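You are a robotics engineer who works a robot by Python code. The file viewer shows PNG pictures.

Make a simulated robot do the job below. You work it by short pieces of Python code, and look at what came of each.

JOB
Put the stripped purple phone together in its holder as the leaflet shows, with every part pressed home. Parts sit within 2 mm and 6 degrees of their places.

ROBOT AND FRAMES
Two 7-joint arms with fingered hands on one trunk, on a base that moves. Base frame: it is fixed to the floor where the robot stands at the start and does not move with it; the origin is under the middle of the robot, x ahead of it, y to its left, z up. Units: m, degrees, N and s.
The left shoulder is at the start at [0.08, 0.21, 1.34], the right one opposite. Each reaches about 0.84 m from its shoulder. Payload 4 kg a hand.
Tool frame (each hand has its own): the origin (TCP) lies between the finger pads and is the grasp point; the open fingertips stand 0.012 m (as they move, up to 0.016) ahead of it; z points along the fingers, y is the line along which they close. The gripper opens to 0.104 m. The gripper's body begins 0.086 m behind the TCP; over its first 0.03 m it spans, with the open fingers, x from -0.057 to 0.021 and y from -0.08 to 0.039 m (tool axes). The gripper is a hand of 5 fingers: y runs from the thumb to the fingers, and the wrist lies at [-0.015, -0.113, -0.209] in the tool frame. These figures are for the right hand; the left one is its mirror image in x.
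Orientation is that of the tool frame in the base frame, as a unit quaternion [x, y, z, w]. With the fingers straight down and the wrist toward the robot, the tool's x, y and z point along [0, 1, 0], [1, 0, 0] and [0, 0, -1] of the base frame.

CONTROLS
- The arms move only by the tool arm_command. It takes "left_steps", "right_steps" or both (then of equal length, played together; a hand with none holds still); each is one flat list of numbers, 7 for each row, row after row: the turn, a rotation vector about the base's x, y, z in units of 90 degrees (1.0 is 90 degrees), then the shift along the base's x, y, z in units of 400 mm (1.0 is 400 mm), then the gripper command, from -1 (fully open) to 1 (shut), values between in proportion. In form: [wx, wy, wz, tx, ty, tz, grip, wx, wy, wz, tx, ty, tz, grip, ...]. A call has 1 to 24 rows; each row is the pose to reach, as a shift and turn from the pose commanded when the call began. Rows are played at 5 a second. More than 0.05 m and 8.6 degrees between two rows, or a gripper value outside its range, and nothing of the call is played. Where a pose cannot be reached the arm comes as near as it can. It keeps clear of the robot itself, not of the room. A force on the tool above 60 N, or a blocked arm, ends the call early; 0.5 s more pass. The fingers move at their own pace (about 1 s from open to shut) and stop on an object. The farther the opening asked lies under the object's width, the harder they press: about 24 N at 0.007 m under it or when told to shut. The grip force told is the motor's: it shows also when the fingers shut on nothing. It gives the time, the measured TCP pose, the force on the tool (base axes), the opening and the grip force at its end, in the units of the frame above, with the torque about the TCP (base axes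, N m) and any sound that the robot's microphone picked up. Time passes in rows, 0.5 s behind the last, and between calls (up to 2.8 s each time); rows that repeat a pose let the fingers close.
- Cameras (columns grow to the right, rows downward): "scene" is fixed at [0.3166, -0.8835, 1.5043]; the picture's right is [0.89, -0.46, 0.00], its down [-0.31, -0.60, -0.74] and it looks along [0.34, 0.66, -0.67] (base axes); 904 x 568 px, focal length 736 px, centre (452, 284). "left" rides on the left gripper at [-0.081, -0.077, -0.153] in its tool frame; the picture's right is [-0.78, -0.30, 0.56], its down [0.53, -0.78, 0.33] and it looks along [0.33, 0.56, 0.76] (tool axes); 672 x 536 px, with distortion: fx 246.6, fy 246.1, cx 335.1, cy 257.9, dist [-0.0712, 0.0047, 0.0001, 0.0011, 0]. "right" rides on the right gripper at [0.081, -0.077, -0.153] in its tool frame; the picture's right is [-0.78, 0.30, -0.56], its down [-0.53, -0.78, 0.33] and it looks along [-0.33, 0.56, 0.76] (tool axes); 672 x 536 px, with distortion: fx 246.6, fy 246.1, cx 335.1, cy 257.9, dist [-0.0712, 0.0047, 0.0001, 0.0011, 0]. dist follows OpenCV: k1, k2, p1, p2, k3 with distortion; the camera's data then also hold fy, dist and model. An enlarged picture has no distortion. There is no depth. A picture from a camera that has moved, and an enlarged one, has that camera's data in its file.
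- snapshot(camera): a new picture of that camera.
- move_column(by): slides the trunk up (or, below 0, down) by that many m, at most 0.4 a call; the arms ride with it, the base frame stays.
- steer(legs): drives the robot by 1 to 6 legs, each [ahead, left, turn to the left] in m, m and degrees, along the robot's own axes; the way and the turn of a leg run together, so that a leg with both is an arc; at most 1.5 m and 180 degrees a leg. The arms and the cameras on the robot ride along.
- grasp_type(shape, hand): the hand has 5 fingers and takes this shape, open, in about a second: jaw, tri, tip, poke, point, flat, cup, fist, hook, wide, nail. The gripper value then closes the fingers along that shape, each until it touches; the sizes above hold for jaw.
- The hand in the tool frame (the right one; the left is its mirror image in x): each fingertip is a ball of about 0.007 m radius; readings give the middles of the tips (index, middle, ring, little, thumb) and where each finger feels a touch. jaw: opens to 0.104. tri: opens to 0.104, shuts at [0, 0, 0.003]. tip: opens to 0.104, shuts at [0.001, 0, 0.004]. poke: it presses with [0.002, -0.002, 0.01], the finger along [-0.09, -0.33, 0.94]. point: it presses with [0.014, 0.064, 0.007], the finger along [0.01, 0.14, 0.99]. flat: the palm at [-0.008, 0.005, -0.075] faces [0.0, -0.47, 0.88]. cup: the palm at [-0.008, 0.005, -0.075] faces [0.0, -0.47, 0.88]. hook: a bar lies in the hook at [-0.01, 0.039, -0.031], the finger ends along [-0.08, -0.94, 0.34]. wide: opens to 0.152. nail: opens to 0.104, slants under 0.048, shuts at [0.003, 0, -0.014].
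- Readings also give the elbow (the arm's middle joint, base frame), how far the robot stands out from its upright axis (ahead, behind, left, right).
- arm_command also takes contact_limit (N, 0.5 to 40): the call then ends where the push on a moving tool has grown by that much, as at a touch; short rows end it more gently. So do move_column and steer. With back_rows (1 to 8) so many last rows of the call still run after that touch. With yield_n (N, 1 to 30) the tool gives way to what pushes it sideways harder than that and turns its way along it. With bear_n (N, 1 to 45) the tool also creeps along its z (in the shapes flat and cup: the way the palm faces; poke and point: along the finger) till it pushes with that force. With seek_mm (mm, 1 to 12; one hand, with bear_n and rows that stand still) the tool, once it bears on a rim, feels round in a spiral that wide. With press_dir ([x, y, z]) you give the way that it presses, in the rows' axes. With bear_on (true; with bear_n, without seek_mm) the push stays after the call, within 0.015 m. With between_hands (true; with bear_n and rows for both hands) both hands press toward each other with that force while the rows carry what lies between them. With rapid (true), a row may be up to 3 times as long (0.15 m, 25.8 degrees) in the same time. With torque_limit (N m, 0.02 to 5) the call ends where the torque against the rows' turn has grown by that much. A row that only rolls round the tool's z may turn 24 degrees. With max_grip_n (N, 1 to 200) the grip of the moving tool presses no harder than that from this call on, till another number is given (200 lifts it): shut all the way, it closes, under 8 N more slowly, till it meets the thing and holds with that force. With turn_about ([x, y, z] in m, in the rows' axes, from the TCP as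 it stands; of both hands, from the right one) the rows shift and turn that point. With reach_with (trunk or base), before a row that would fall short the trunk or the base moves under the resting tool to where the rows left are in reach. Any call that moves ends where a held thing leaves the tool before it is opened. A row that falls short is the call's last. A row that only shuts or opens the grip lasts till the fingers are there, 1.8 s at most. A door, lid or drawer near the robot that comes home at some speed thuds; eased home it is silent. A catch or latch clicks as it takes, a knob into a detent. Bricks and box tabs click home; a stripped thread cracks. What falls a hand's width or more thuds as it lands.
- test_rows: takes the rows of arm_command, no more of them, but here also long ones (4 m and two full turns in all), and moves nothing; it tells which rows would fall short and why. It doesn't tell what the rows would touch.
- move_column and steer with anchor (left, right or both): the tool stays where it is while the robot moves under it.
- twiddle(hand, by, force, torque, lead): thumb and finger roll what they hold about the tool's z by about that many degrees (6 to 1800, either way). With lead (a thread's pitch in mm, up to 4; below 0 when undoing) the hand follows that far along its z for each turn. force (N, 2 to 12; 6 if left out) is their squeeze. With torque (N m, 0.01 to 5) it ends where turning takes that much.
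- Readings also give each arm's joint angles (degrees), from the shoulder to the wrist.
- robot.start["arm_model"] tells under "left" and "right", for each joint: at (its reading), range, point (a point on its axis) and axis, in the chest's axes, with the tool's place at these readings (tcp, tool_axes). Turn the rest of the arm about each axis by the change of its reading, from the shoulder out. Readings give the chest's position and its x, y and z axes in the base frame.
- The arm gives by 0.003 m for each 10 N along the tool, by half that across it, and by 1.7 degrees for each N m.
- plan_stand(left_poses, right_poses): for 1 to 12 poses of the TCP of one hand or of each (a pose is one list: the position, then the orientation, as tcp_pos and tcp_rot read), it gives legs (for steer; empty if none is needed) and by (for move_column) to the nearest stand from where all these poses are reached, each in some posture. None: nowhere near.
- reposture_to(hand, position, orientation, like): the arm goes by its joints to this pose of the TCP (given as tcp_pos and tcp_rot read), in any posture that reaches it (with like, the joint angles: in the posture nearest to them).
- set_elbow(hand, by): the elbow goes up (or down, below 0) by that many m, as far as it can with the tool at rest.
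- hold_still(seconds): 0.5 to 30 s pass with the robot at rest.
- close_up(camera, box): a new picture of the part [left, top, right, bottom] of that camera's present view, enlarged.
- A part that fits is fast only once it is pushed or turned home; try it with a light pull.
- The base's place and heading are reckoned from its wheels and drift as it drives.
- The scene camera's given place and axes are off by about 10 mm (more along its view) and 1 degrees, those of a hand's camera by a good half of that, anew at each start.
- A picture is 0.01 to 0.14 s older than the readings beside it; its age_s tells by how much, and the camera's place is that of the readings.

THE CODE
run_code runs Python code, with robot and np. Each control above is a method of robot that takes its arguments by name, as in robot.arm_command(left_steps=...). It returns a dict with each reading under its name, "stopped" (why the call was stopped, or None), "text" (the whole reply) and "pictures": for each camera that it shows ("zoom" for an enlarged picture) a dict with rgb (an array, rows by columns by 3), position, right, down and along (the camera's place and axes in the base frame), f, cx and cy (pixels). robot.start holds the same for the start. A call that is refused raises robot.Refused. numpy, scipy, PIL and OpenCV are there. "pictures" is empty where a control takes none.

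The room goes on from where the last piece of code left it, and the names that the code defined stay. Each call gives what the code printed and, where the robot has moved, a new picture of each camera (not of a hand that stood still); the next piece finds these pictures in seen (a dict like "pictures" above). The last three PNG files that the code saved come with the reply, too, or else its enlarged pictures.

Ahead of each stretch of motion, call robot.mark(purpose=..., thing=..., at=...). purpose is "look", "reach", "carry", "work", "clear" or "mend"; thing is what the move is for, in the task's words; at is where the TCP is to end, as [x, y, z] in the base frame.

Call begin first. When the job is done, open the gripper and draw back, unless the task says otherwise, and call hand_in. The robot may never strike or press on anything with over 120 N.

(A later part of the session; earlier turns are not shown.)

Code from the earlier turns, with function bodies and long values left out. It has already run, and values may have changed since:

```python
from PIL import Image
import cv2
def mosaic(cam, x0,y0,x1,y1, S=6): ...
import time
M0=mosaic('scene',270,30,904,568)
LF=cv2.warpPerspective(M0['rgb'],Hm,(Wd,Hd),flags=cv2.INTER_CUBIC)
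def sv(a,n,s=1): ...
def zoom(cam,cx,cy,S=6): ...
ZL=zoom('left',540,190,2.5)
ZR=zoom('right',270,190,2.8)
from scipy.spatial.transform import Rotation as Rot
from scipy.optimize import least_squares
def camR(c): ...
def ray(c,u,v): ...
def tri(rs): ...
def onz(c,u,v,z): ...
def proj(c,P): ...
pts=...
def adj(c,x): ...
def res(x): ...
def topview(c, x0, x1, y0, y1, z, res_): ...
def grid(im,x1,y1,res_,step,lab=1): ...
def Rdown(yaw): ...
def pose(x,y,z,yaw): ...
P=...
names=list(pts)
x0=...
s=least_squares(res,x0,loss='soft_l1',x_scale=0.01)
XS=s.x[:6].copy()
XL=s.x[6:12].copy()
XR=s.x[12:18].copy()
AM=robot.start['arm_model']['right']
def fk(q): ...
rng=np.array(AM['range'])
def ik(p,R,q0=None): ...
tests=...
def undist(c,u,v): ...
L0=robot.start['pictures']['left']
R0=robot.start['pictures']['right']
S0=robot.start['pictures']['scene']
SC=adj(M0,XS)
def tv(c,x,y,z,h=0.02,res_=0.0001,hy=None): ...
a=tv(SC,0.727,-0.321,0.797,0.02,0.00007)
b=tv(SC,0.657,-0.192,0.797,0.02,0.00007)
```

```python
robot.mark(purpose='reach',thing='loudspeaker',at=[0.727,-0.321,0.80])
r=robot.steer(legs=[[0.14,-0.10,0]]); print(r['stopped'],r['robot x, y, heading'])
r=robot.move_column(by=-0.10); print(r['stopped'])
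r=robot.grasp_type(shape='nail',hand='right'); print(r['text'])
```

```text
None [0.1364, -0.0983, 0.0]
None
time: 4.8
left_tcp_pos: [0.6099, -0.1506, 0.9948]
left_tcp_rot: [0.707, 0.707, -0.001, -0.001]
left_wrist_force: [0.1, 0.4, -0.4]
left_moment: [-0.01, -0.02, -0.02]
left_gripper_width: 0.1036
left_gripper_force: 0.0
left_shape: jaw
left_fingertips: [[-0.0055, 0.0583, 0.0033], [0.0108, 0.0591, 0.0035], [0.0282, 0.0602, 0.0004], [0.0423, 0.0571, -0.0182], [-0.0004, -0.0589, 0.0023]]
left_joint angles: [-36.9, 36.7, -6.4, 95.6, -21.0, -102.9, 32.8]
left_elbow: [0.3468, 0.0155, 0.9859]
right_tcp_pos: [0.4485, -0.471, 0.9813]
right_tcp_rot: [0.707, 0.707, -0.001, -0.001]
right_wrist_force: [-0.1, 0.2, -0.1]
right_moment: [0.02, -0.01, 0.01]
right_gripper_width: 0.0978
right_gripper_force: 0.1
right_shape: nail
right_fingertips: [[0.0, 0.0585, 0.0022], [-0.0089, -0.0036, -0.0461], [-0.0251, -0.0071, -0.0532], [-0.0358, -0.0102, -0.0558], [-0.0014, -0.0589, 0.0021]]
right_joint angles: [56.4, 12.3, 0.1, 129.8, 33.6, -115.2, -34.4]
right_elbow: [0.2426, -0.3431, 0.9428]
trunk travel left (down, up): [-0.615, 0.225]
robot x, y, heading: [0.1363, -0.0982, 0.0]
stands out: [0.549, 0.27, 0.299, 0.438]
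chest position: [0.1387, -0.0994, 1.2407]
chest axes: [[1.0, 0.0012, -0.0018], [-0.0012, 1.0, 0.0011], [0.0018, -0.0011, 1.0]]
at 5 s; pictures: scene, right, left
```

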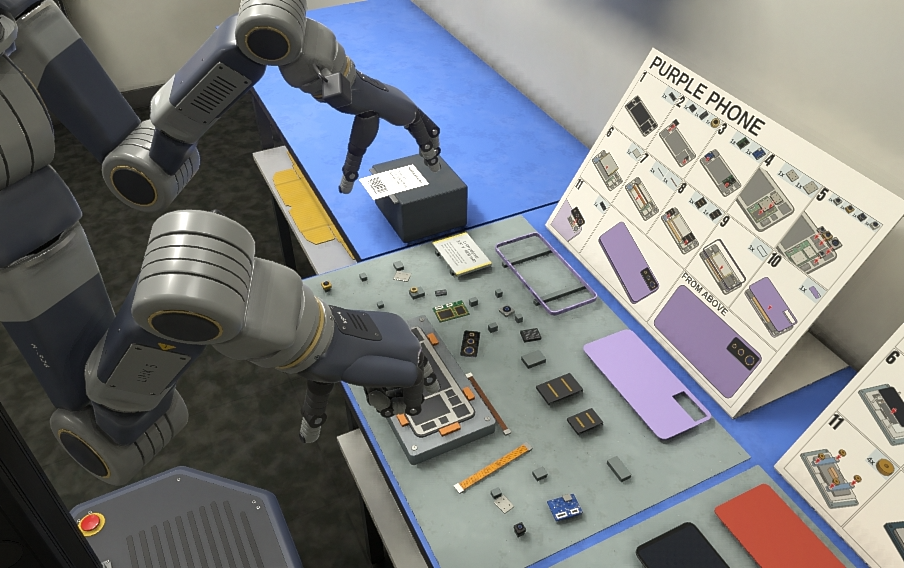

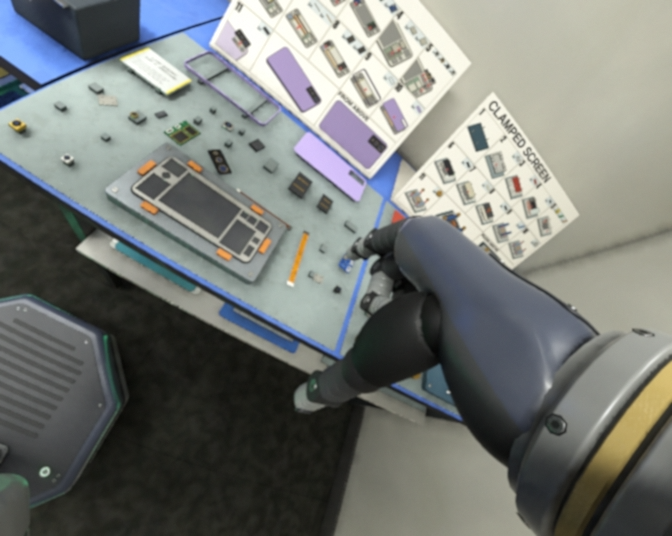

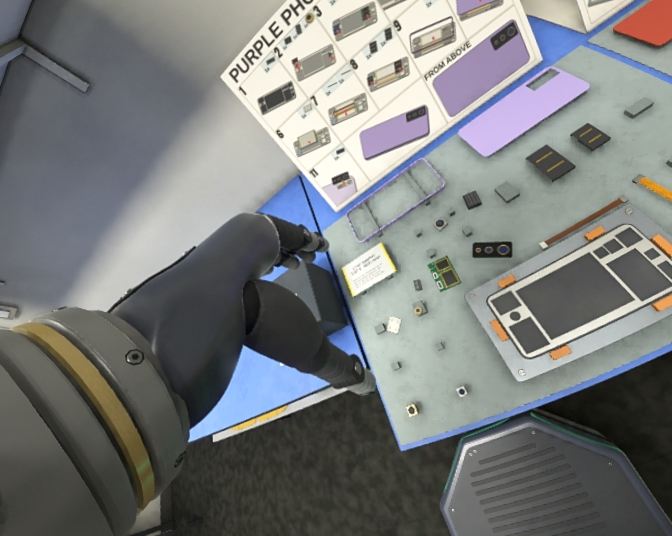

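```python
SCold=adj(M0,np.array([0.0081,0.0019,0.0006,0.0114,-0.0038,-0.0019]))
LMdef={'mid':[(c,r_,0.8144) for c,r_ in [(430,692),(494,693),(461,760),(497,744),(428,779),(428,860),(495,857),(722,704),(722,750),(720,860),(807,752),(808,812),(837,700),(836,742),(755,736),(791,738),(823,784),(835,855),(805,868)]],
'screw':[(401,657,.8115),(397,898,.8115),(878,664,.8115),(874,905,.8115)],
'gold':[(70,887,.805)],'white':[(242,890,.804)],'big':[(489,370,.798)],'black':[(1231,762,.804)],'vib':[(246,616,.802)],
'glass':[(544,538,.794),(570,556,.794),(605,580,.794)],'main':[(379,539,.794),(375,577,.794),(420,541,.793)],'sub':[(1259,606,.801),(1253,645,.801)],
'covB':[(848,377,.803),(903,378,.803),(847,428,.803),(902,429,.803)],'covS':[(998,386,.803),(1038,423,.803)],
'bat':[(110,335,.803),(175,335,.803),(100,395,.803),(170,395,.803)],'shB':[(163,625,.793)],'shS':[(1153,765,.793)]}
LM=[];LMg=[];LMuv=[]
for g,l in LMdef.items():
    for c,r_,z in l:
        uv=proj(SCold,[0.88-r_*0.0004,-0.06-c*0.0004,0.790])[0]
        LM.append(onz(SC,uv[0],uv[1],z));LMg.append(g);LMuv.append(uv)
LM=np.array(LM);LMuv=np.array(LMuv);LMg=np.array(LMg)
gone=set()
def gray(a): return cv2.cvtColor(a,cv2.COLOR_RGB2GRAY).astype(np.float32)
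def match(i,c,search=0.003,half=None,res_=0.0001):
    # c: adjusted zoom picture. returns uv, score
    half=half or {'mid':0.004,'screw':0.004,'bat':0.007,'shB':0.006,'shS':0.006,'gold':.003,'white':.0025,'black':.003,'big':.004,'vib':0.0035}.get(LMg[i],0.005)
    P=onz(SC,*LMuv[i],LM[i,2]); h2=half+search
    cor=proj(c,[P+[a,b,0] for a in(-h2,h2) for b in(-h2,h2)]);H,W=c['rgb'].shape[:2]
    if cor.min()<0 or cor[:,0].max()>W or cor[:,1].max()>H: return None
    if (P-c['position'])@np.array(c['along'])<0.03: return None
    t=gray(tv(SC,*P,half,res_)); s_=gray(tv(c,*P,h2,res_))
    sg=np.linalg.norm(P-c['position'])/c['f']/res_*0.8
    t=cv2.GaussianBlur(t,(0,0),max(sg,1)); s_=cv2.GaussianBlur(s_,(0,0),1.5)
    m=cv2.matchTemplate(s_,t,cv2.TM_CCOEFF_NORMED); _,sc,_,(a,b)=cv2.minMaxLoc(m)
    if a in(0,m.shape[1]-1) or b in(0,m.shape[0]-1): return None
    da=0.5*(m[b,a-1]-m[b,a+1])/(m[b,a-1]-2*m[b,a]+m[b,a+1]); db=0.5*(m[b-1,a]-m[b+1,a])/(m[b-1,a]-2*m[b,a]+m[b+1,a])
    Q=P+[search-(b+db)*res_,search-(a+da)*res_,0]
    return proj(c,Q)[0],sc
def projd(c,P):
    q=(np.atleast_2d(P)-c['position'])@camR(c); x=q[:,0]/q[:,2];y=q[:,1]/q[:,2]
    if 'dist' in c:
        k1,k2,p1,p2,k3=c['dist'];r2=x*x+y*y;g=1+k1*r2+k2*r2*r2
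        x,y=x*g+2*p1*x*y+p2*(r2+2*x*x),y*g+p1*(r2+2*y*y)+2*p2*x*y
    return np.stack([c['f']*x+c['cx'],c.get('fy',c['f'])*y+c['cy']],1),q[:,2]
VIEWS=[]
def XC(cam): return {'left':XL,'right':XR,'scene':XS}[cam]
def capture(cam,S=4,tag=''):
    b=robot.snapshot(camera=cam); c=b['pictures'][cam]
    uv,d=projd(adj(c,XC(cam)),LM)
    todo=[i for i in range(len(LM)) if LMg[i] not in gone and d[i]>0.05 and 15<uv[i,0]<657 and 15<uv[i,1]<521]
    zs=[];w=672/S*0.7;h=536/S*0.7
    while todo:
        best=max(todo,key=lambda i:sum(abs(uv[j,0]-uv[i,0])<w/2 and abs(uv[j,1]-uv[i,1])<h/2 for j in todo))
        zs.append(zoom(cam,*uv[best],S))
        todo=[j for j in todo if not(abs(uv[j,0]-uv[best,0])<w/2 and abs(uv[j,1]-uv[best,1])<h/2)]
    V=dict(cam=cam,zs=zs,tag=tag,gone=set(gone),pre=False,dx=np.zeros(6),full=c);VIEWS.append(V);return V
def vcam(V,z,xc=None,dx=None,pre=None):
    c=adj(adj(z,XC(V['cam']) if xc is None else xc),V['dx'] if dx is None else dx)
    if V['pre']:
        pre=PRE if pre is None else pre; Rz=Rot.from_rotvec([0,0,pre[2]]).as_matrix()
        c['position']=Rz@c['position']+[pre[0],pre[1],0]
        for k in('right','down','along'): c[k]=Rz@c[k]
    return c
PRE=np.zeros(3)
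def domatch(V,search=0.003,thr=0.8):
    ob={}
    for z in V['zs']:
        c=vcam(V,z)
        for i in range(len(LM)):
            if LMg[i] in V['gone']: continue
            m=match(i,c,search)
            if m and m[1]>thr and (i not in ob or m[1]>ob[i][2]):
                ob[i]=((m[0]-[z['cx'],z['cy']])/z['f'],z['f'],m[1])
    V['ob']=ob; return len(ob)
def BA(verbose=True):
    global XS,XL,XR,PRE,LM,SC
    nv=len(VIEWS);n=len(LM)
    x0=np.r_[XS,XL,XR,PRE,np.concatenate([V['dx'] for V in VIEWS]),LM[:,2]]
    mid=np.where(LMg=='mid')[0];scr=np.where(LMg=='screw')[0]
    def pos(x):
        sc=adj(M0,x[:6]);d=np.c_[(LMuv-[sc['cx'],sc['cy']])/sc['f'],np.ones(n)]@camR(sc).T
        return sc['position']+d*((x[-n:]-sc['position'][2])/d[:,2])[:,None]
    def f(x,split=False):
        P=pos(x);r=[]
        for k,V in enumerate(VIEWS):
            dx=x[21+6*k:27+6*k]
            c=vcam(V,V['zs'][0],x[6:12] if V['cam']=='left' else x[12:18],dx,x[18:21])
            ii=list(V['ob']);q=(P[ii]-c['position'])@camR(c)
            e=(q[:,:2]/q[:,2:]-np.array([V['ob'][i][0] for i in ii]))*q[:,2:]
            r.append((e/(0.00008+0.0002*q[:,2:])).ravel() if not split else e*1000)
        if split: return r
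        r+=[x[:3]/0.01,x[3:6]/0.015,x[6:9]/0.004,x[9:12]/0.007,x[12:15]/0.004,x[15:18]/0.007,x[18:20]/0.005,x[20:21]/0.005]
        D=x[21:21+6*nv].reshape(-1,6);r+=[(D[:,:3]/SIGP).ravel(),(D[:,3:]/SIGR).ravel()]
        r+=[(P[mid,2]-P[mid,2].mean())/0.00005,(P[scr,2]-P[scr,2].mean())/0.0002,(P[:,2]-x0[-n:])/0.01]
        return np.concatenate(r)
    s=least_squares(f,x0,loss='soft_l1',x_scale=0.001,max_nfev=40);x=s.x
    XS,XL,XR,PRE=x[:6].copy(),x[6:12].copy(),x[12:18].copy(),x[18:21].copy();SC=adj(M0,XS);LM=pos(x)
    for k,V in enumerate(VIEWS): V['dx']=x[21+6*k:27+6*k].copy()
    if verbose:
        print('XS',XS,'\nXL',XL,'\nXR',XR,'PRE',PRE,'zmid',LM[mid,2].mean())
        for V,e in zip(VIEWS,f(x,True)): print(V['cam'],V['tag'],len(e),'med %.2f max %.2f'%(np.median(np.linalg.norm(e,axis=1)),np.linalg.norm(e,axis=1).max()),np.round(V['dx'][:3]*1000,2),np.round(np.degrees(V['dx'][3:]),2))
SIGP=0.0004;SIGR=0.002
VIEWS.append(dict(cam='left',zs=[ZL],tag='start',gone=set(),pre=True,dx=np.zeros(6)))
VIEWS.append(dict(cam='right',zs=[ZR],tag='start',gone=set(),pre=True,dx=np.zeros(6)))
t=time.time()
capture('left',3,'stand');capture('right',3.5,'stand')
for V in VIEWS: print(domatch(V,0.006),len(V['zs']))
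BA(False)
for V in VIEWS: print(domatch(V,0.002))
BA();print(time.time()-t)
```

```text
26 1
33 1
32 5
40 5
25
33
31
41
XS [ 0.0014  0.0041  0.0126  0.0136 -0.0025 -0.0055] 
XL [0.0024 0.002  0.0001 0.0022 0.0041 0.0066] 
XR [-0.002  -0.0001  0.0104  0.0086 -0.0061  0.0018] PRE [-0.0031  0.0003 -0.0009] zmid 0.8162155292164904
left start 25 med 0.12 max 0.38 [0.08 0.   0.07] [ 0.02  0.04 -0.  ]
right start 33 med 0.14 max 1.33 [ 0.15 -0.12 -0.39] [ 0.01  0.01 -0.03]
left stand 31 med 0.04 max 0.21 [-0.06  0.01 -0.07] [-0.01 -0.02  0.03]
right stand 41 med 0.09 max 0.47 [-0.18  0.12  0.52] [ 0.02 -0.03  0.04]
46.88364267349243
at 8 s; pictures: 053_zoom.png, 054_zoom.png, 055_zoom.png
```

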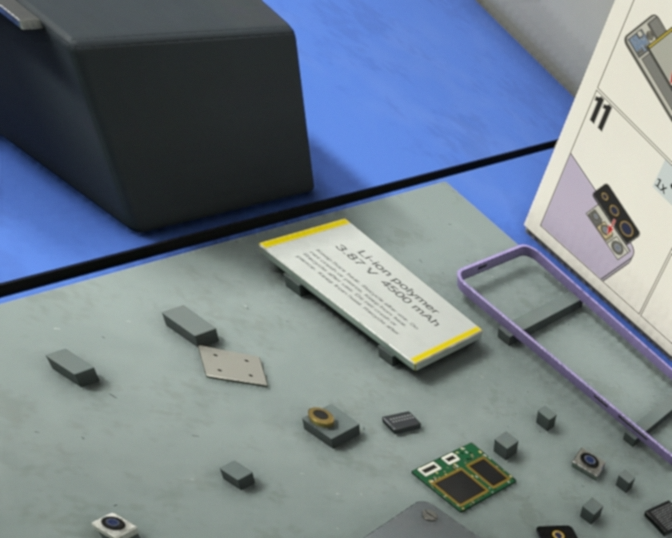

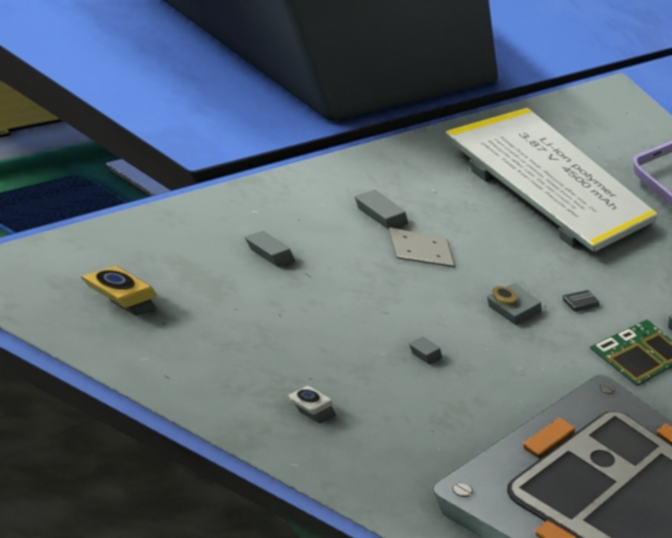

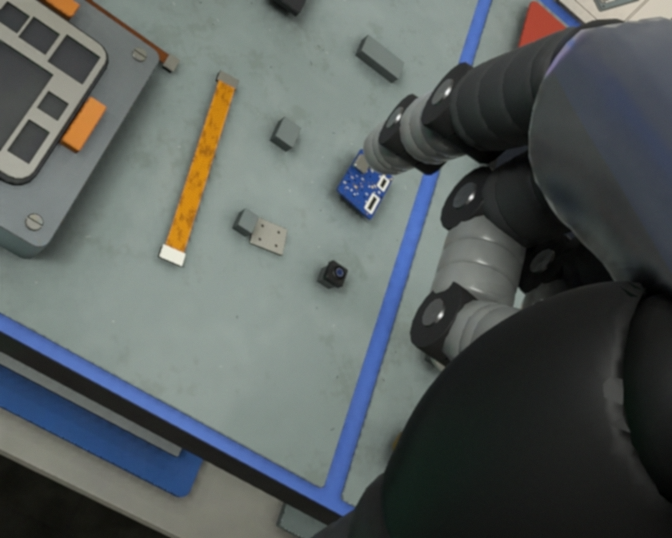

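```python
def blank(): Image.new('RGB',(8,8)).save('z.png')
def g_of(w): return float(np.clip(1-2*w/0.104,-1,1))
ST=dict(p=np.array([0.4490,-0.4709,0.9810]),R=Rdown(0),g=-1.0)   # commanded pose of the right hand, as I reckon it
LOG=[]
def yaw_of(R): y=R.as_matrix()[:,1]; return float(np.degrees(np.arctan2(y[1],y[0])))
def path(wps,vmax=0.035,amax=7.5,ease=True,n=None,p0=None,R0=None,g0=None):
    # wps: list of (pos, Rot or yaw or None, grip or None); smooth corner rounding
    P=[ST['p'] if p0 is None else np.array(p0)];Rs=[ST['R'] if R0 is None else R0];G=[ST['g'] if g0 is None else g0]
    for p,R,g in wps:
        P.append(np.array(p,float));Rs.append(Rs[-1] if R is None else (R if isinstance(R,Rot) else Rdown(R)));G.append(G[-1] if g is None else g)
    rv=[np.zeros(3)]
    for a,b in zip(Rs[:-1],Rs[1:]):
        rv.append((b*Rs[0].inv()).as_rotvec())
    D=np.c_[np.array(rv),np.array(P)-P[0],G]
    cost=[max(np.linalg.norm(D[i+1,3:6]-D[i,3:6])/vmax,np.degrees(np.linalg.norm(D[i+1,:3]-D[i,:3]))/amax,1e-3) for i in range(len(D)-1)]
    cs=np.r_[0,np.cumsum(cost)]
    N=n or int(min(24,max(1,np.ceil(cs[-1]*(1.15 if ease else 1)+(0.8 if ease else 0)))))
    u=np.arange(1,N+1)/N
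    if ease and N>2:
        v=np.minimum(1,np.minimum((np.arange(N)+1)/2.0,(N-np.arange(N))/2.5));u=np.cumsum(v)/v.sum()
    rows=np.array([[np.interp(t*cs[-1],cs,D[:,k]) for k in range(7)] for t in u])
    return rows
def flat(rows):
    r=np.array(rows,float).copy();r[:,:3]/=np.pi/2;r[:,3:6]/=0.4;return [float(v) for v in r.ravel()]
def show(r):
    print('stop:',r['stopped'],'| t',r['time'],'pos',r['right_tcp_pos'],'cmd',np.round(ST['p'],4),'yaw %.1f'%yaw_of(Rot.from_quat(r['right_tcp_rot'])),'F',r['right_wrist_force'],'w',r['right_gripper_width'],'gf',r['right_gripper_force'],'tips',r['right_fingertips'][0],r['right_fingertips'][4])
    known=('time','left_','right_tcp','right_wrist_force:','right_moment','right_gripper','right_shape','right_fingertips','right_joint','right_elbow','trunk','robot x','stands','chest')
    for l in r['text'].split('\n'):
        if not l.startswith(known): print('   >',l)
def play(rows,left=None,quiet=False,**kw):
    global last
    rows=np.array(rows,float)
    a=dict(right_steps=flat(rows))
    if left is not None: a['left_steps']=flat(left)
    r=robot.arm_command(**a,**kw); last=r
    ST['p']=ST['p']+rows[-1,3:6];ST['R']=Rot.from_rotvec(rows[-1,:3])*ST['R'];ST['g']=float(rows[-1,6])
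    if r['stopped'] or 'bear_n' in kw: ST['p']=np.array([ST['p'][0],ST['p'][1],r['right_tcp_pos'][2]]) if np.linalg.norm(ST['p'][:2]-r['right_tcp_pos'][:2])<0.003 else np.array(r['right_tcp_pos'])
    LOG.append((ST['p'].copy(),ST['R'],ST['g'],{k:v for k,v in r.items() if k!='pictures'}))
    if not quiet: show(r)
    return r
def go(wps,**kw):
    pk={k:kw.pop(k) for k in('vmax','amax','ease','n') if k in kw}
    return play(path(wps,**pk),**kw)
rows=path([([0.60,-0.39,0.90],-45,g_of(0.05)),([0.727,-0.321,0.835],-104,g_of(0.03))])
print(len(rows),robot.test_rows(right_steps=flat(rows))['text'])
lrows=path([([0.45,0.22,1.0],None,-1)],p0=[0.6099,-0.1506,0.9948],R0=Rdown(0),g0=-1,n=12)
print(np.linalg.norm(np.diff(lrows[:,3:6],axis=0),axis=1).max(),robot.test_rows(left_steps=flat(lrows))['text'])
print(ik(np.array([0.727,-0.321,0.80])-[0.1387,-0.0994,1.2407],Rdown(-104).as_matrix(),[30,20,0,80,20,-70,-20]))
blank()
```

```text
17 every row is in reach
right fingertips at the last pose, as now bent (base frame): [[0.713, -0.376, 0.834], [0.719, -0.314, 0.883], [0.705, -0.307, 0.891], [0.694, -0.303, 0.897], [0.741, -0.262, 0.834]]
0.037725003784756315 every row is in reach
left fingertips at the last pose, as now bent (base frame): [[0.506, 0.216, 0.996], [0.507, 0.233, 0.995], [0.508, 0.25, 0.999], [0.505, 0.265, 1.018], [0.389, 0.222, 0.998]]
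(array([-20.3322,  59.3353,  52.1246,  21.9047, -80.1735, -86.8455, 112.5515]), np.float64(0.0046348507732302275), np.float64(19.90472922313911))
at 10 s; pictures: scene, z.png
```

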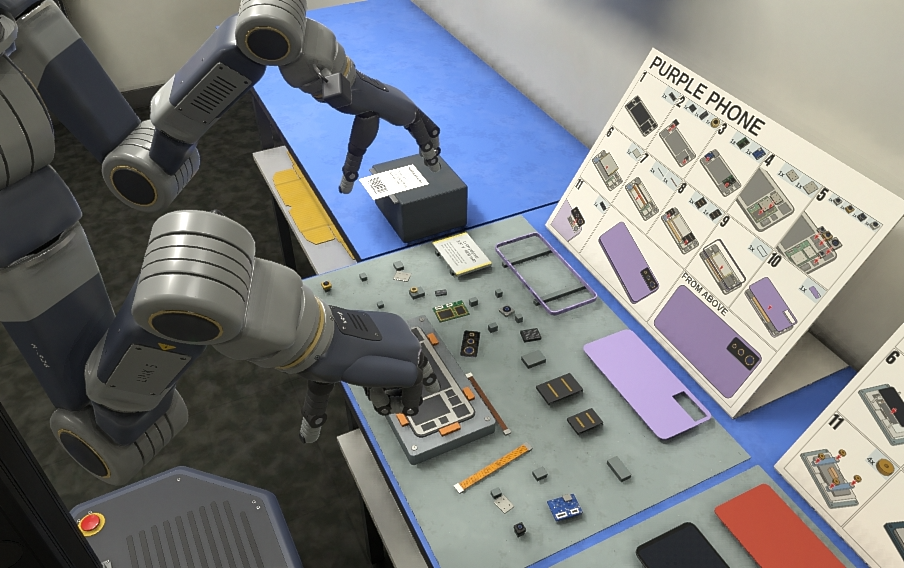

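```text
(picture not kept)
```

```python
robot.mark(purpose='reach',thing='loudspeaker',at=[0.727,-0.321,0.80])
rows=path([([0.585,-0.385,0.885],-40,g_of(0.045))],n=12)
play(rows,left=lrows)
V=capture('right',3.5,'way1');print(domatch(V,0.005));BA(False);print(domatch(V,0.002));BA();blank()
```

```text
stop: None | t 14.0 pos [0.5859, -0.383, 0.8873] cmd [ 0.585 -0.385  0.885] yaw -39.6 F [0.5, 1.0, 0.5] w 0.0438 gf 0.0 tips [0.0011, 0.0297, -0.0137] [0.0004, -0.0301, -0.0141]
   > left joints allow a turn about the tool's z of: [220.0, -40.0]
   > right joints allow a turn about the tool's z of: [50.0, -240.0]
23
23
XS [-0.0031  0.0026  0.0112  0.0132 -0.0016 -0.0045] 
XL [ 0.0012  0.005  -0.0024  0.0029  0.0045  0.0075] 
XR [-0.0037  0.0009  0.0063  0.0075 -0.0056  0.0026] PRE [-0.003   0.0005 -0.0009] zmid 0.8178433996408424
left start 25 med 0.12 max 0.36 [0.08 0.02 0.06] [ 0.02  0.04 -0.  ]
right start 33 med 0.12 max 1.29 [ 0.13 -0.1  -0.26] [ 0.01  0.01 -0.03]
left stand 31 med 0.05 max 0.19 [-0.07  0.01 -0.09] [-0.01 -0.02  0.03]
right stand 41 med 0.09 max 0.47 [-0.16  0.19  0.67] [ 0.02 -0.03  0.04]
right way1 23 med 0.04 max 0.13 [ 0.01 -0.06 -0.09] [-0. -0.  0.]
at 14 s; pictures: scene, right, left, z.png
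```

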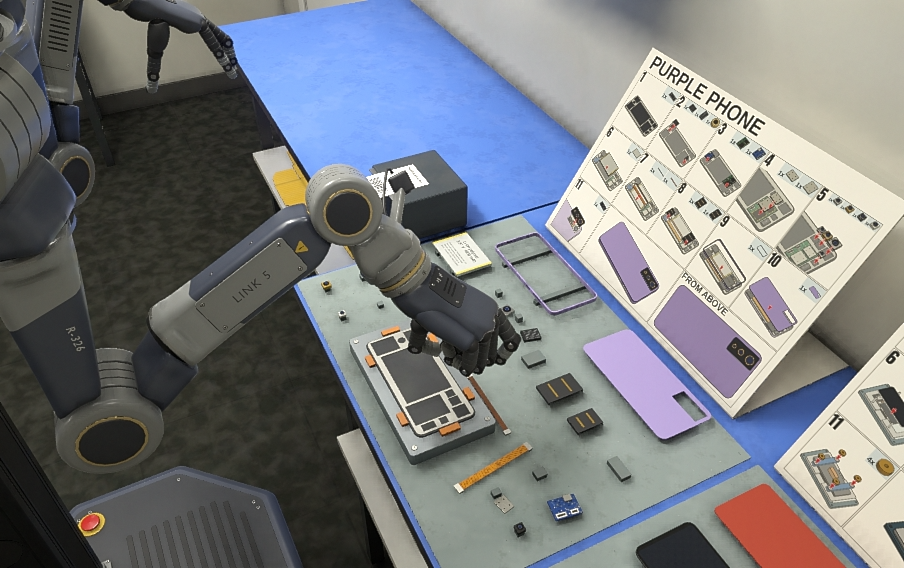

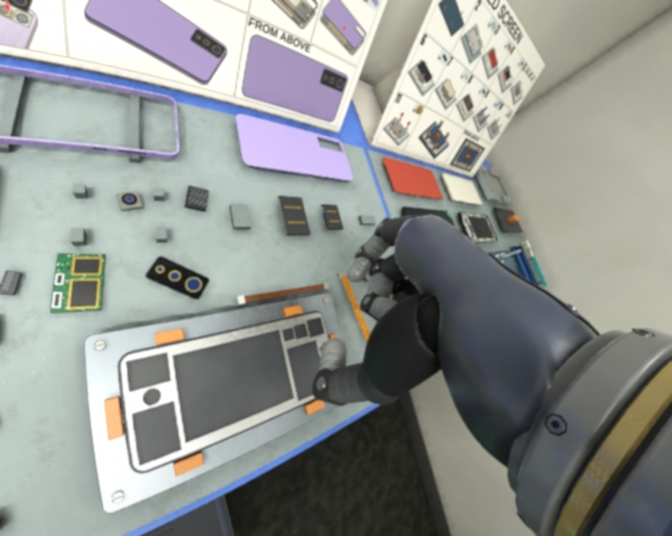

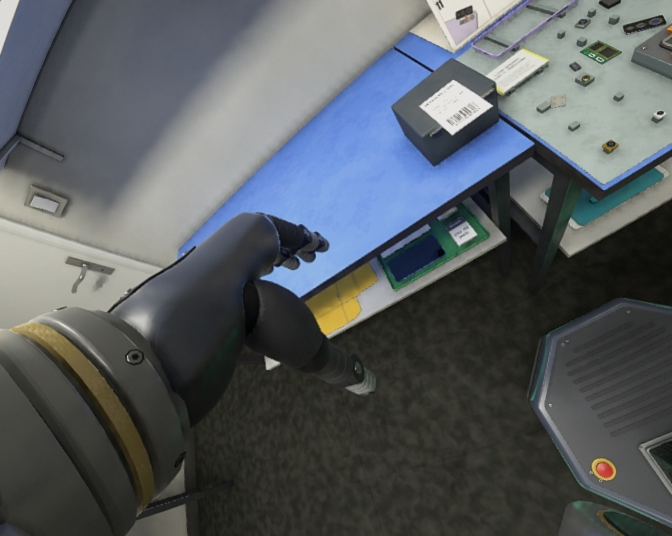

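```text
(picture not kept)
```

```python
for g in LMdef: print(g,np.round(LM[LMg==g].mean(0),4),np.round(LM[LMg==g][:,2]-LM[LMg=='mid'][:,2].mean(),4) if g!='mid' else '')
z1=zoom('right',350,315,3); sv(z1['rgb'],'a.png',1.5)
z2=zoom('right',190,205,6)
def tvg(c,x,y,z,h=0.02,res_=0.00007,step=0.005,hy=None):
    hy=hy or h
    return grid(tv(c,x,y,z,h,res_,hy),x+h,y+hy,res_,step,2)
cz=vcam(V,z2)
sv(np.hstack([tvg(SC,0.722,-0.321,0.799),tvg(cz,0.722,-0.321,0.799)]),'b.png')
```

```text
mid [ 0.5548 -0.3427  0.8178] 
screw [ 0.5528 -0.3286  0.8148] [-0.0031 -0.0031 -0.0031 -0.0031]
gold [ 0.5139 -0.105   0.8088] [-0.0091]
white [ 0.5131 -0.1701  0.8075] [-0.0103]
big [ 0.7175 -0.26    0.8021] [-0.0157]
black [ 0.5623 -0.5525  0.8086] [-0.0092]
vib [ 0.6196 -0.1699  0.8063] [-0.0116]
glass [ 0.646  -0.2897  0.7982] [-0.0196 -0.0196 -0.0196]
main [ 0.6483 -0.2182  0.7979] [-0.0199 -0.0199 -0.02  ]
sub [ 0.6166 -0.5604  0.805 ] [-0.0128 -0.0128]
covB [ 0.7022 -0.4134  0.8066] [-0.0114 -0.0114 -0.011  -0.0113]
covS [ 0.7024 -0.468   0.8051] [-0.0106 -0.0148]
bat [ 0.7163 -0.1293  0.8075] [-0.0103 -0.0103 -0.0104 -0.0104]
shB [ 0.6219 -0.1235  0.793 ] [-0.0248]
shS [ 0.565  -0.5168  0.7976] [-0.0202]
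at 14 s; pictures: a.png, b.png
```

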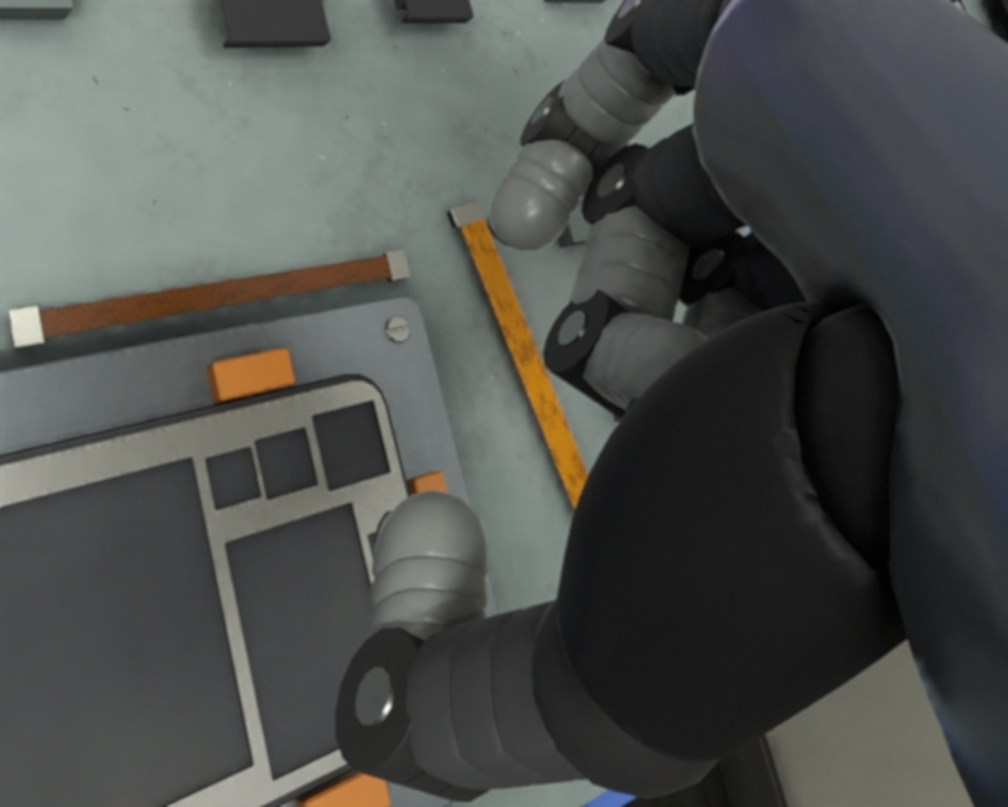

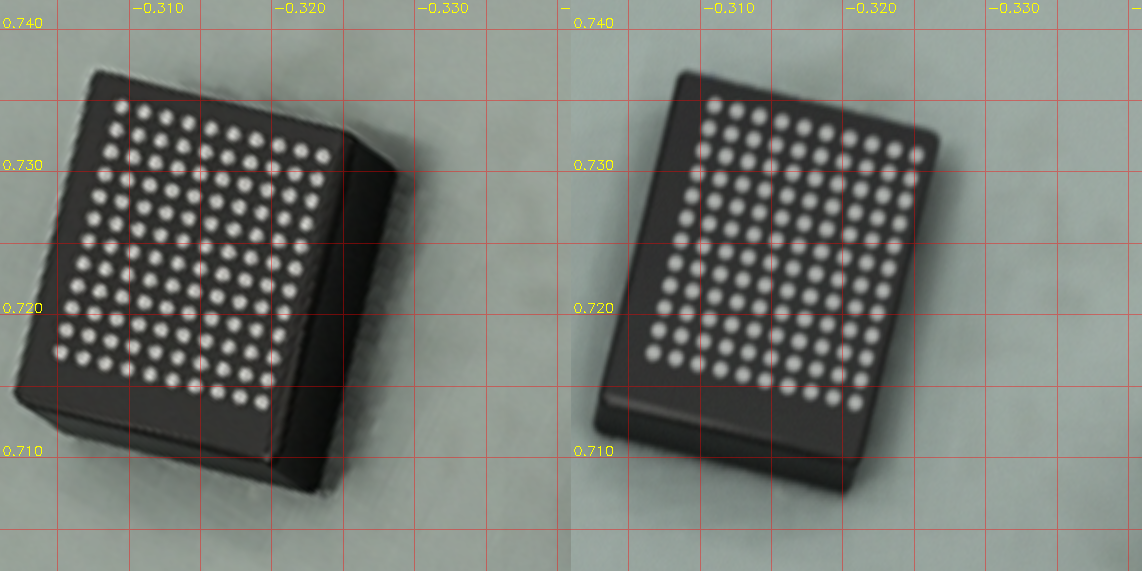

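```python
go([([0.7215,-0.3165,0.84],-100,g_of(0.030)),([0.7215,-0.3165,0.815],-103.9,g_of(0.030))])
V=capture('right',3.5,'spk hover');print(domatch(V,0.005));BA(False);print(domatch(V,0.002));BA()
z1=zoom('right',335,320,4); sv(z1['rgb'],'a.png',1.3)
```

```text
stop: None | t 16.7 pos [0.7203, -0.3145, 0.8164] cmd [ 0.7215 -0.3165  0.815 ] yaw -103.9 F [0.2, 0.5, 0.2] w 0.0295 gf 0.0 tips [0.0022, 0.0224, -0.0134] [0.002, -0.0231, -0.0153]
   > right joints allow a turn about the tool's z of: [20.0, -210.0]
6
6
XS [-0.0033  0.0013  0.0117  0.0128  0.0032 -0.0003] 
XL [ 0.0005  0.001  -0.001   0.0063  0.0063  0.0119] 
XR [-0.0024 -0.0024  0.0077  0.0045 -0.004   0.0068] PRE [-0.0022  0.0011 -0.0014] zmid 0.8190353376526434
left start 25 med 0.13 max 0.37 [0.04 0.04 0.15] [ 0.01  0.02 -0.01]
right start 33 med 0.13 max 1.30 [ 0.14 -0.02 -0.21] [-0.01  0.03 -0.02]
left stand 31 med 0.05 max 0.19 [-0.03 -0.03 -0.16] [ 0.01 -0.    0.03]
right stand 41 med 0.09 max 0.48 [-0.01  0.56  0.58] [-0.01  0.01  0.08]
right way1 23 med 0.04 max 0.14 [-0.46 -0.67 -0.35] [-0.   -0.01  0.07]
right spk hover 6 med 0.08 max 0.24 [0.17 0.02 0.17] [ 0.05 -0.06 -0.1 ]
at 17 s; pictures: scene, right, a.png
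```

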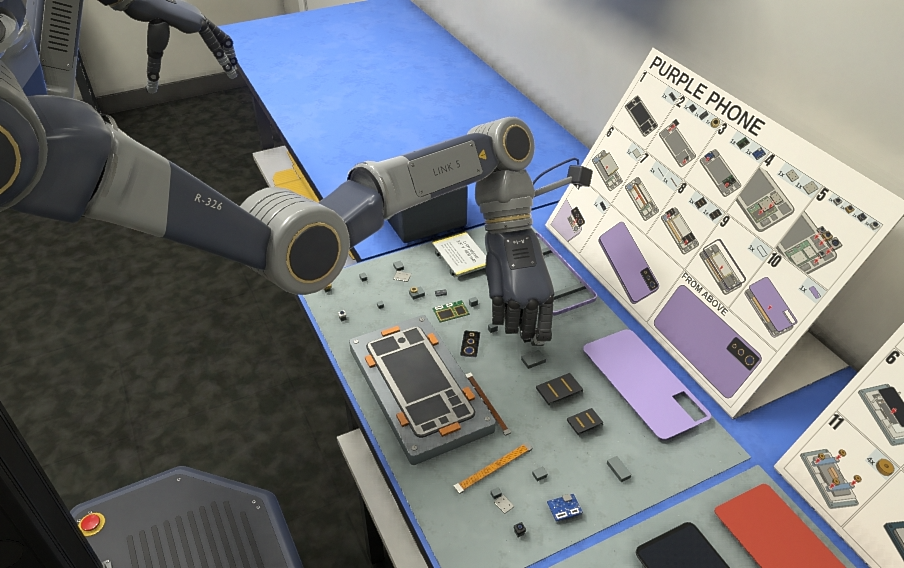

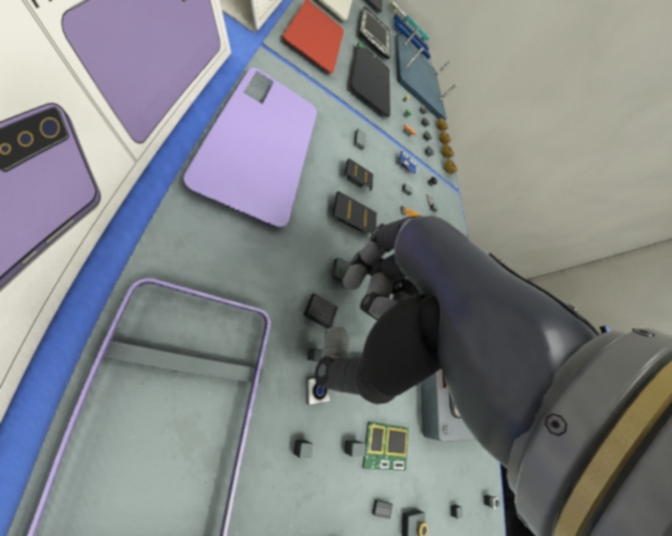

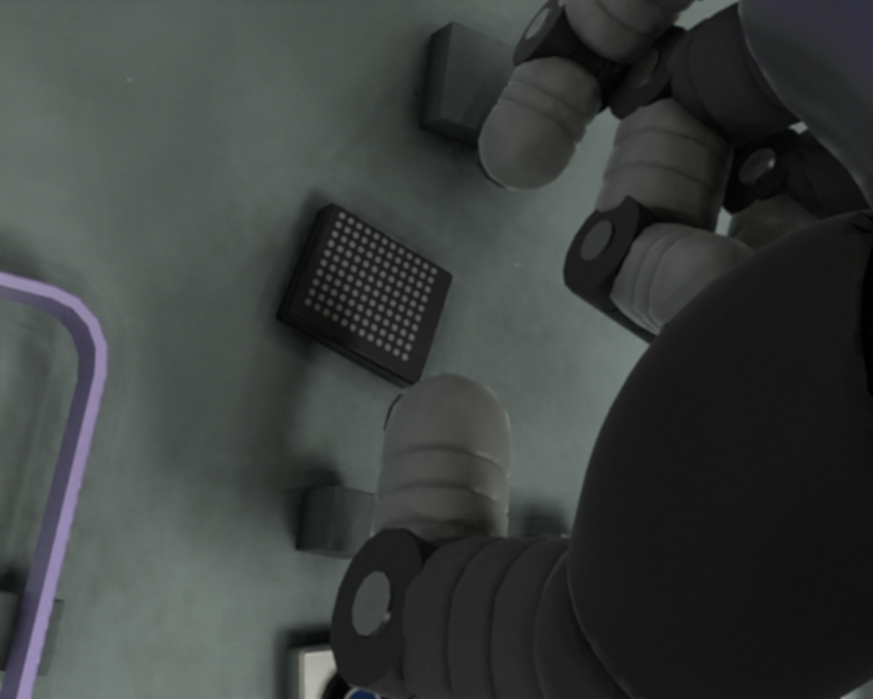

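```python
CAMP=np.array([0.081,-0.077,-0.153])
def tcp_of(r): return np.array(r['right_tcp_pos']),Rot.from_quat(r['right_tcp_rot'])
# mount from the given data
ms=[]
for V_,r_ in [(VIEWS[4],LOG[0][3]),(VIEWS[5],LOG[1][3])]:
    p,R=tcp_of(r_);c=V_['zs'][0];ms.append((R.inv().apply(c['position']-p),R.inv().as_matrix()@camR(c)));print(ms[-1])
MP=np.mean([m[0] for m in ms],0);MR=Rot.from_matrix([m[1] for m in ms]).mean().as_matrix()
def toolcam(z,x=None):
    d=dict(z);d['position']=MP;d['right'],d['down'],d['along']=MR.T;return adj(d,XR if x is None else x)
ct=toolcam(z1);im=cv2.resize(z1['rgb'],None,fx=1.3,fy=1.3,interpolation=cv2.INTER_CUBIC)
for tp in (last['right_fingertips'][0],last['right_fingertips'][4]):
    u=proj(ct,tp)[0]*1.3;rad=0.007/np.linalg.norm(tp-ct['position'])*ct['f']*1.3;print(u,rad)
    cv2.circle(im,(int(u[0]),int(u[1])),int(rad),(0,255,0),1)
sv(im,'a.png')
for u,v in((370,602),(538,22),(597,240)):
    o,d=ray(ct,u/1.3,v/1.3)
    print([o+d*(xx-o[0])/d[0] for xx in (0.008,0.011,-0.002)])
sv(zoom('scene',525,315,6)['rgb'],'b.png')
```

```text
(array([ 0.079 , -0.0759, -0.1519]), array([[-0.7761, -0.5349, -0.334 ],
       [ 0.295 , -0.776 ,  0.5575],
       [-0.5574,  0.3341,  0.7601]]))
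(array([ 0.0818, -0.0749, -0.1524]), array([[-0.7758, -0.5341, -0.3358],
       [ 0.2948, -0.7775,  0.5555],
       [-0.5578,  0.332 ,  0.7607]]))
[545.5073 130.9905] 48.53820342228858
[465.2603 435.6232] 54.638926626483524
[array([ 0.008 , -0.0448, -0.0157]), array([ 0.011 , -0.0459, -0.0211]), array([-0.002 , -0.0414,  0.0021])]
[array([ 0.008 ,  0.0392, -0.012 ]), array([ 0.011 ,  0.0347, -0.0175]), array([-0.002 ,  0.0541,  0.0063])]
[array([ 0.008 , -0.0052, -0.0407]), array([ 0.011 , -0.0078, -0.045 ]), array([-0.002 ,  0.0037, -0.0263])]
at 17 s; pictures: a.png, b.png
```

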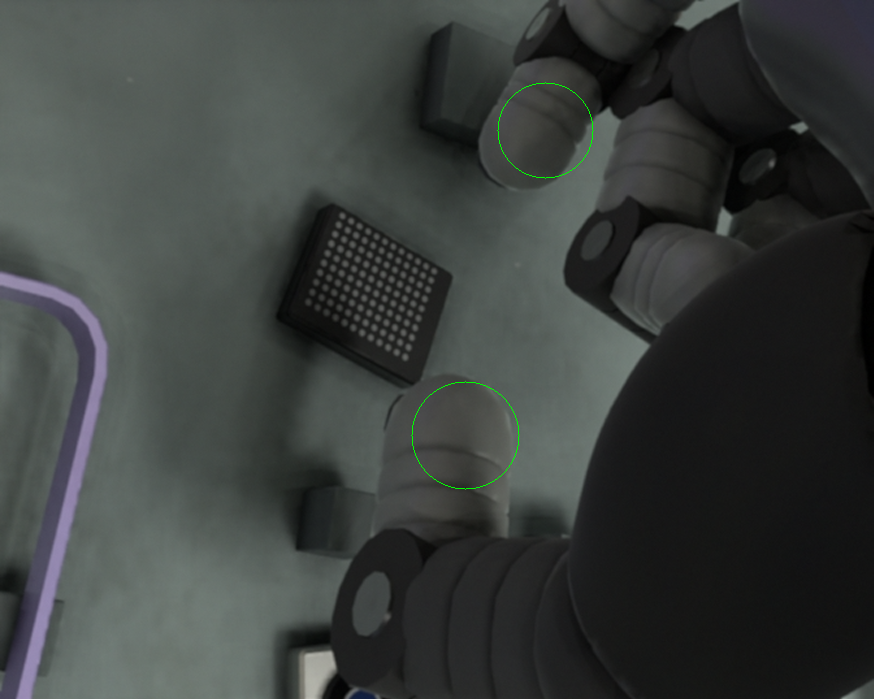

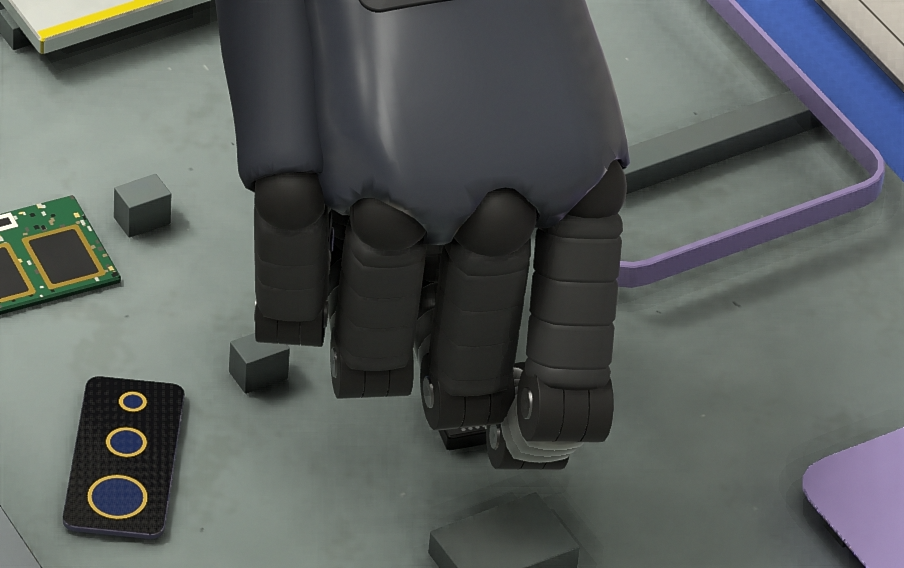

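```python
MP=CAMP.copy()
def tool_from_cam(c):  # c adjusted camera -> tool pose
    ct=toolcam(c); R=camR(c)@camR(ct).T
    return c['position']-R@ct['position'],Rot.from_matrix(R)
b=robot.snapshot(camera='right'); print(b.keys(), b.get('right_tcp_pos'))
for V_ in VIEWS[3:]:
    p,R=tool_from_cam(vcam(V_,V_['zs'][0]));print(p,yaw_of(R),R.as_matrix()[:,2])
ct=toolcam(z1)
for tp in (last['right_fingertips'][0],last['right_fingertips'][4]): print(proj(ct,tp)[0]*1.3)
zs=zoom('scene',525,315,6);cs=adj(zs,XS);ch=vcam(V,z1)
p,R=tool_from_cam(ch);ax=R.apply([1,0,0])
o1,d1=ray(ch,538/1.3,22/1.3);o2,d2=ray(cs,494,438)
C,e=tri([(o1-0.0078*ax,d1),(o2+0.0078*ax,d2)]);print('index DIP',R.inv().apply(C-p),e)
o1,d1=ray(ch,432/1.3,38/1.3)
print('big block corner',tri([ray(ch,455/1.3,23/1.3),ray(cs,578,546)]))
zmid=LM[LMg=='mid'][:,2].mean()
im=tvg(SC,0.72,-0.315,zmid-0.0145,0.035,0.0001,0.005,0.06);sv(im,'a.png')
```

```text
dict_keys(['stopped', 'text', 'taken', 'pictures']) None
[ 0.4505 -0.4719  0.9818] 0.05088432817077256 [-0.0038  0.0029 -1.    ]
[ 0.5864 -0.3846  0.8864] -39.590353148499 [-0.0025  0.0048 -1.    ]
[ 0.7204 -0.3167  0.8157] -103.81726596607301 [ 0.0018  0.0013 -1.    ]
[547.5311 125.6349]
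[468.542  425.8994]
index DIP [ 0.001   0.0365 -0.014 ] [np.float64(0.0004140433401002884), np.float64(0.0004140433401002085)]
big block corner (array([ 0.7189, -0.365 ,  0.8036]), [np.float64(0.00010358580232122983), np.float64(0.00010358580232071225)])
at 17 s; pictures: a.png
```

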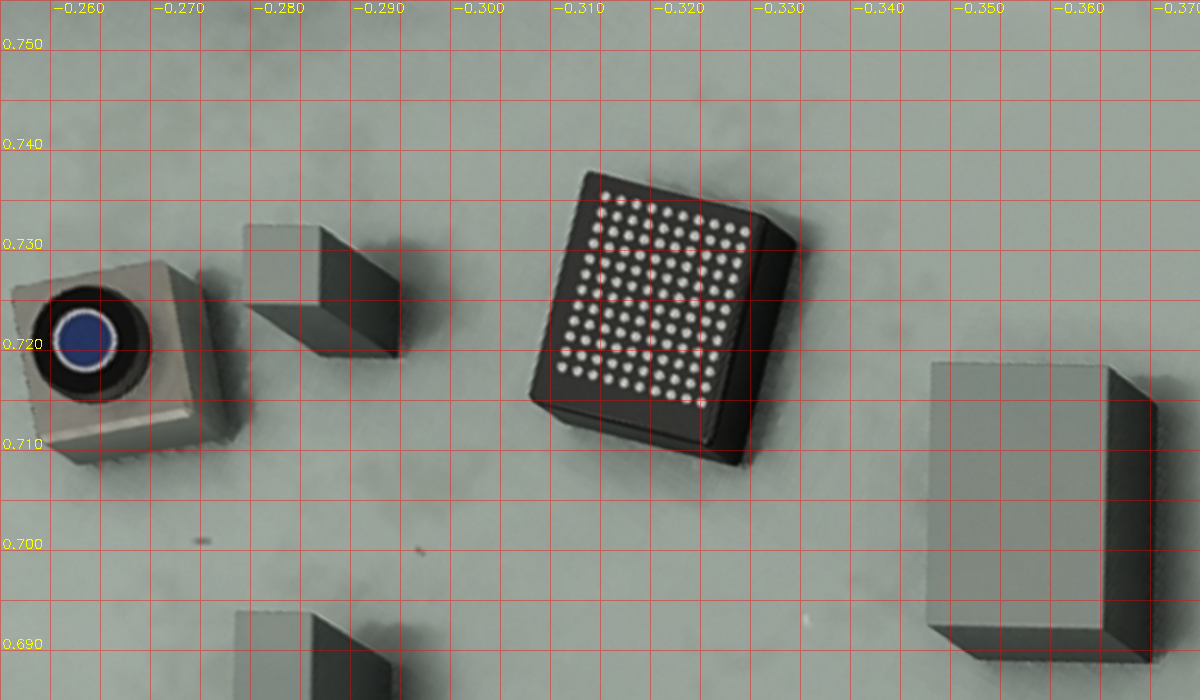

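```python
def nrm(z,u,v): return np.array([(u-z['cx'])/z['f'],(v-z['cy'])/z['f']])
zq=zoom('right',350,315,3)
TIPOB=[(LOG[0][3]['right_fingertips'][0],nrm(zq,528/1.5,211/1.5)),(LOG[0][3]['right_fingertips'][4],nrm(zq,435/1.5,541/1.5)),
(LOG[1][3]['right_fingertips'][0],nrm(z1,528/1.3,141/1.3)),(LOG[1][3]['right_fingertips'][4],nrm(z1,448/1.3,438/1.3))]
def tipres(x):
    ct=toolcam(zq,x);q=(np.array([t[0] for t in TIPOB])-ct['position'])@camR(ct)
    return ((q[:,:2]/q[:,2:]-np.array([t[1] for t in TIPOB]))*q[:,2:]).ravel()
import inspect
def BA(verbose=True):
    global XS,XL,XR,PRE,LM,SC,zmid
    nv=len(VIEWS);n=len(LM)
    x0=np.r_[XS,XL,XR,PRE,np.concatenate([V['dx'] for V in VIEWS]),LM[:,2]]
    mid=np.where(LMg=='mid')[0];scr=np.where(LMg=='screw')[0]
    def pos(x):
        sc=adj(M0,x[:6]);d=np.c_[(LMuv-[sc['cx'],sc['cy']])/sc['f'],np.ones(n)]@camR(sc).T
        return sc['position']+d*((x[-n:]-sc['position'][2])/d[:,2])[:,None]
    def f(x,split=False):
        P=pos(x);r=[]
        for k,V in enumerate(VIEWS):
            dx=x[21+6*k:27+6*k]
            c=vcam(V,V['zs'][0],x[6:12] if V['cam']=='left' else x[12:18],dx,x[18:21])
            ii=list(V['ob']);q=(P[ii]-c['position'])@camR(c)
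            e=(q[:,:2]/q[:,2:]-np.array([V['ob'][i][0] for i in ii]))*q[:,2:]
            r.append((e/(0.00008+0.0002*q[:,2:])).ravel() if not split else e*1000)
        if split: return r
        r+=[x[:3]/0.01,x[3:6]/0.015,x[6:9]/0.006,x[9:12]/0.009,x[12:15]/0.005,x[15:18]/0.008,x[18:20]/0.005,x[20:21]/0.005,tipres(x[12:18])/0.0004]
        D=x[21:21+6*nv].reshape(-1,6);r+=[(D[:,:3]/SIGP).ravel(),(D[:,3:]/SIGR).ravel()]
        r+=[(P[mid,2]-P[mid,2].mean())/0.00005,(P[scr,2]-P[scr,2].mean())/0.0002,((P[:,2]-P[mid,2].mean())-(x0[-n:]-x0[-n:][mid].mean()))/0.01]
        return np.concatenate(r)
    s=least_squares(f,x0,loss='soft_l1',f_scale=2,x_scale=0.001,max_nfev=40);x=s.x
    XS,XL,XR,PRE=x[:6].copy(),x[6:12].copy(),x[12:18].copy(),x[18:21].copy();SC=adj(M0,XS);LM=pos(x);zmid=LM[mid,2].mean()
    for k,V in enumerate(VIEWS): V['dx']=x[21+6*k:27+6*k].copy()
    if verbose:
        print('XS',XS,'\nXL',XL,'\nXR',XR,'PRE',PRE,'zmid',zmid,'\ntips',np.round(tipres(XR)*1000,1))
        for V,e in zip(VIEWS,f(x,True)): print(V['cam'],V['tag'],len(e),'med %.2f max %.2f'%(np.median(np.linalg.norm(e,axis=1)),np.linalg.norm(e,axis=1).max()),np.round(V['dx'][:3]*1000,2),np.round(np.degrees(V['dx'][3:]),2))
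SIGP=0.0006
BA()
for V_ in VIEWS[3:]:
    p,R=tool_from_cam(vcam(V_,V_['zs'][0]));print(p,yaw_of(R),R.as_matrix()[:,2])
ch=vcam(V,z1);cs=adj(zs,XS);p,R=tool_from_cam(ch);ax=R.apply([1,0,0])
o1,d1=ray(ch,538/1.3,22/1.3);o2,d2=ray(cs,494,438)
C,e=tri([(o1-0.0078*ax,d1),(o2+0.0078*ax,d2)]);print('index DIP',R.inv().apply(C-p),e)
o,d=ray(toolcam(z1),370/1.3,602/1.3);print([o+d*(xx-o[0])/d[0] for xx in (0.009,0.011,0.013)])
im=np.hstack([tvg(SC,0.725,-0.315,zmid-0.0172,0.02),tvg(ch,0.725,-0.315,zmid-0.0172,0.02)]);sv(im,'a.png')
```

```text
XS [-0.0045 -0.0031  0.0086  0.0129  0.0053  0.0018] 
XL [-0.0032 -0.0014 -0.0045  0.0079  0.0075  0.0142] 
XR [ 0.0002 -0.0053  0.0034  0.0027 -0.0034  0.009 ] PRE [-0.0017  0.0016 -0.0016] zmid 0.8247314251445284 
tips [ 0.  -0.2 -0.1  0.5 -0.1 -0.1 -0.  -0.3]
left start 25 med 0.12 max 0.42 [0.02 0.1  0.18] [ 0.01  0.03 -0.01]
right start 33 med 0.15 max 1.22 [ 0.25 -0.06 -0.28] [-0.03  0.04 -0.03]
left stand 31 med 0.05 max 0.21 [-0.06 -0.12 -0.22] [ 0.01 -0.01  0.04]
right stand 41 med 0.09 max 0.42 [0.05 0.62 0.74] [-0.01  0.02  0.08]
right way1 23 med 0.04 max 0.14 [-0.4  -0.54 -0.3 ] [-0.01  0.03  0.05]
right spk hover 6 med 0.08 max 0.19 [0.36 0.25 0.08] [ 0.03 -0.09 -0.08]
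[ 0.4505 -0.472   0.9817] 0.04275510371924937 [-0.0036  0.0028 -1.    ]
[ 0.5862 -0.3848  0.8864] -39.6015216617478 [-0.0029  0.0042 -1.    ]
[ 0.7203 -0.3164  0.8158] -103.83020562205503 [ 0.0023  0.0016 -1.    ]
index DIP [ 0.0018  0.0368 -0.0197] [np.float64(0.00040923762049088075), np.float64(0.00040923762049092536)]
[array([ 0.009 , -0.0459, -0.0213]), array([ 0.011 , -0.0466, -0.0248]), array([ 0.013 , -0.0473, -0.0284])]
at 17 s; pictures: a.png
```

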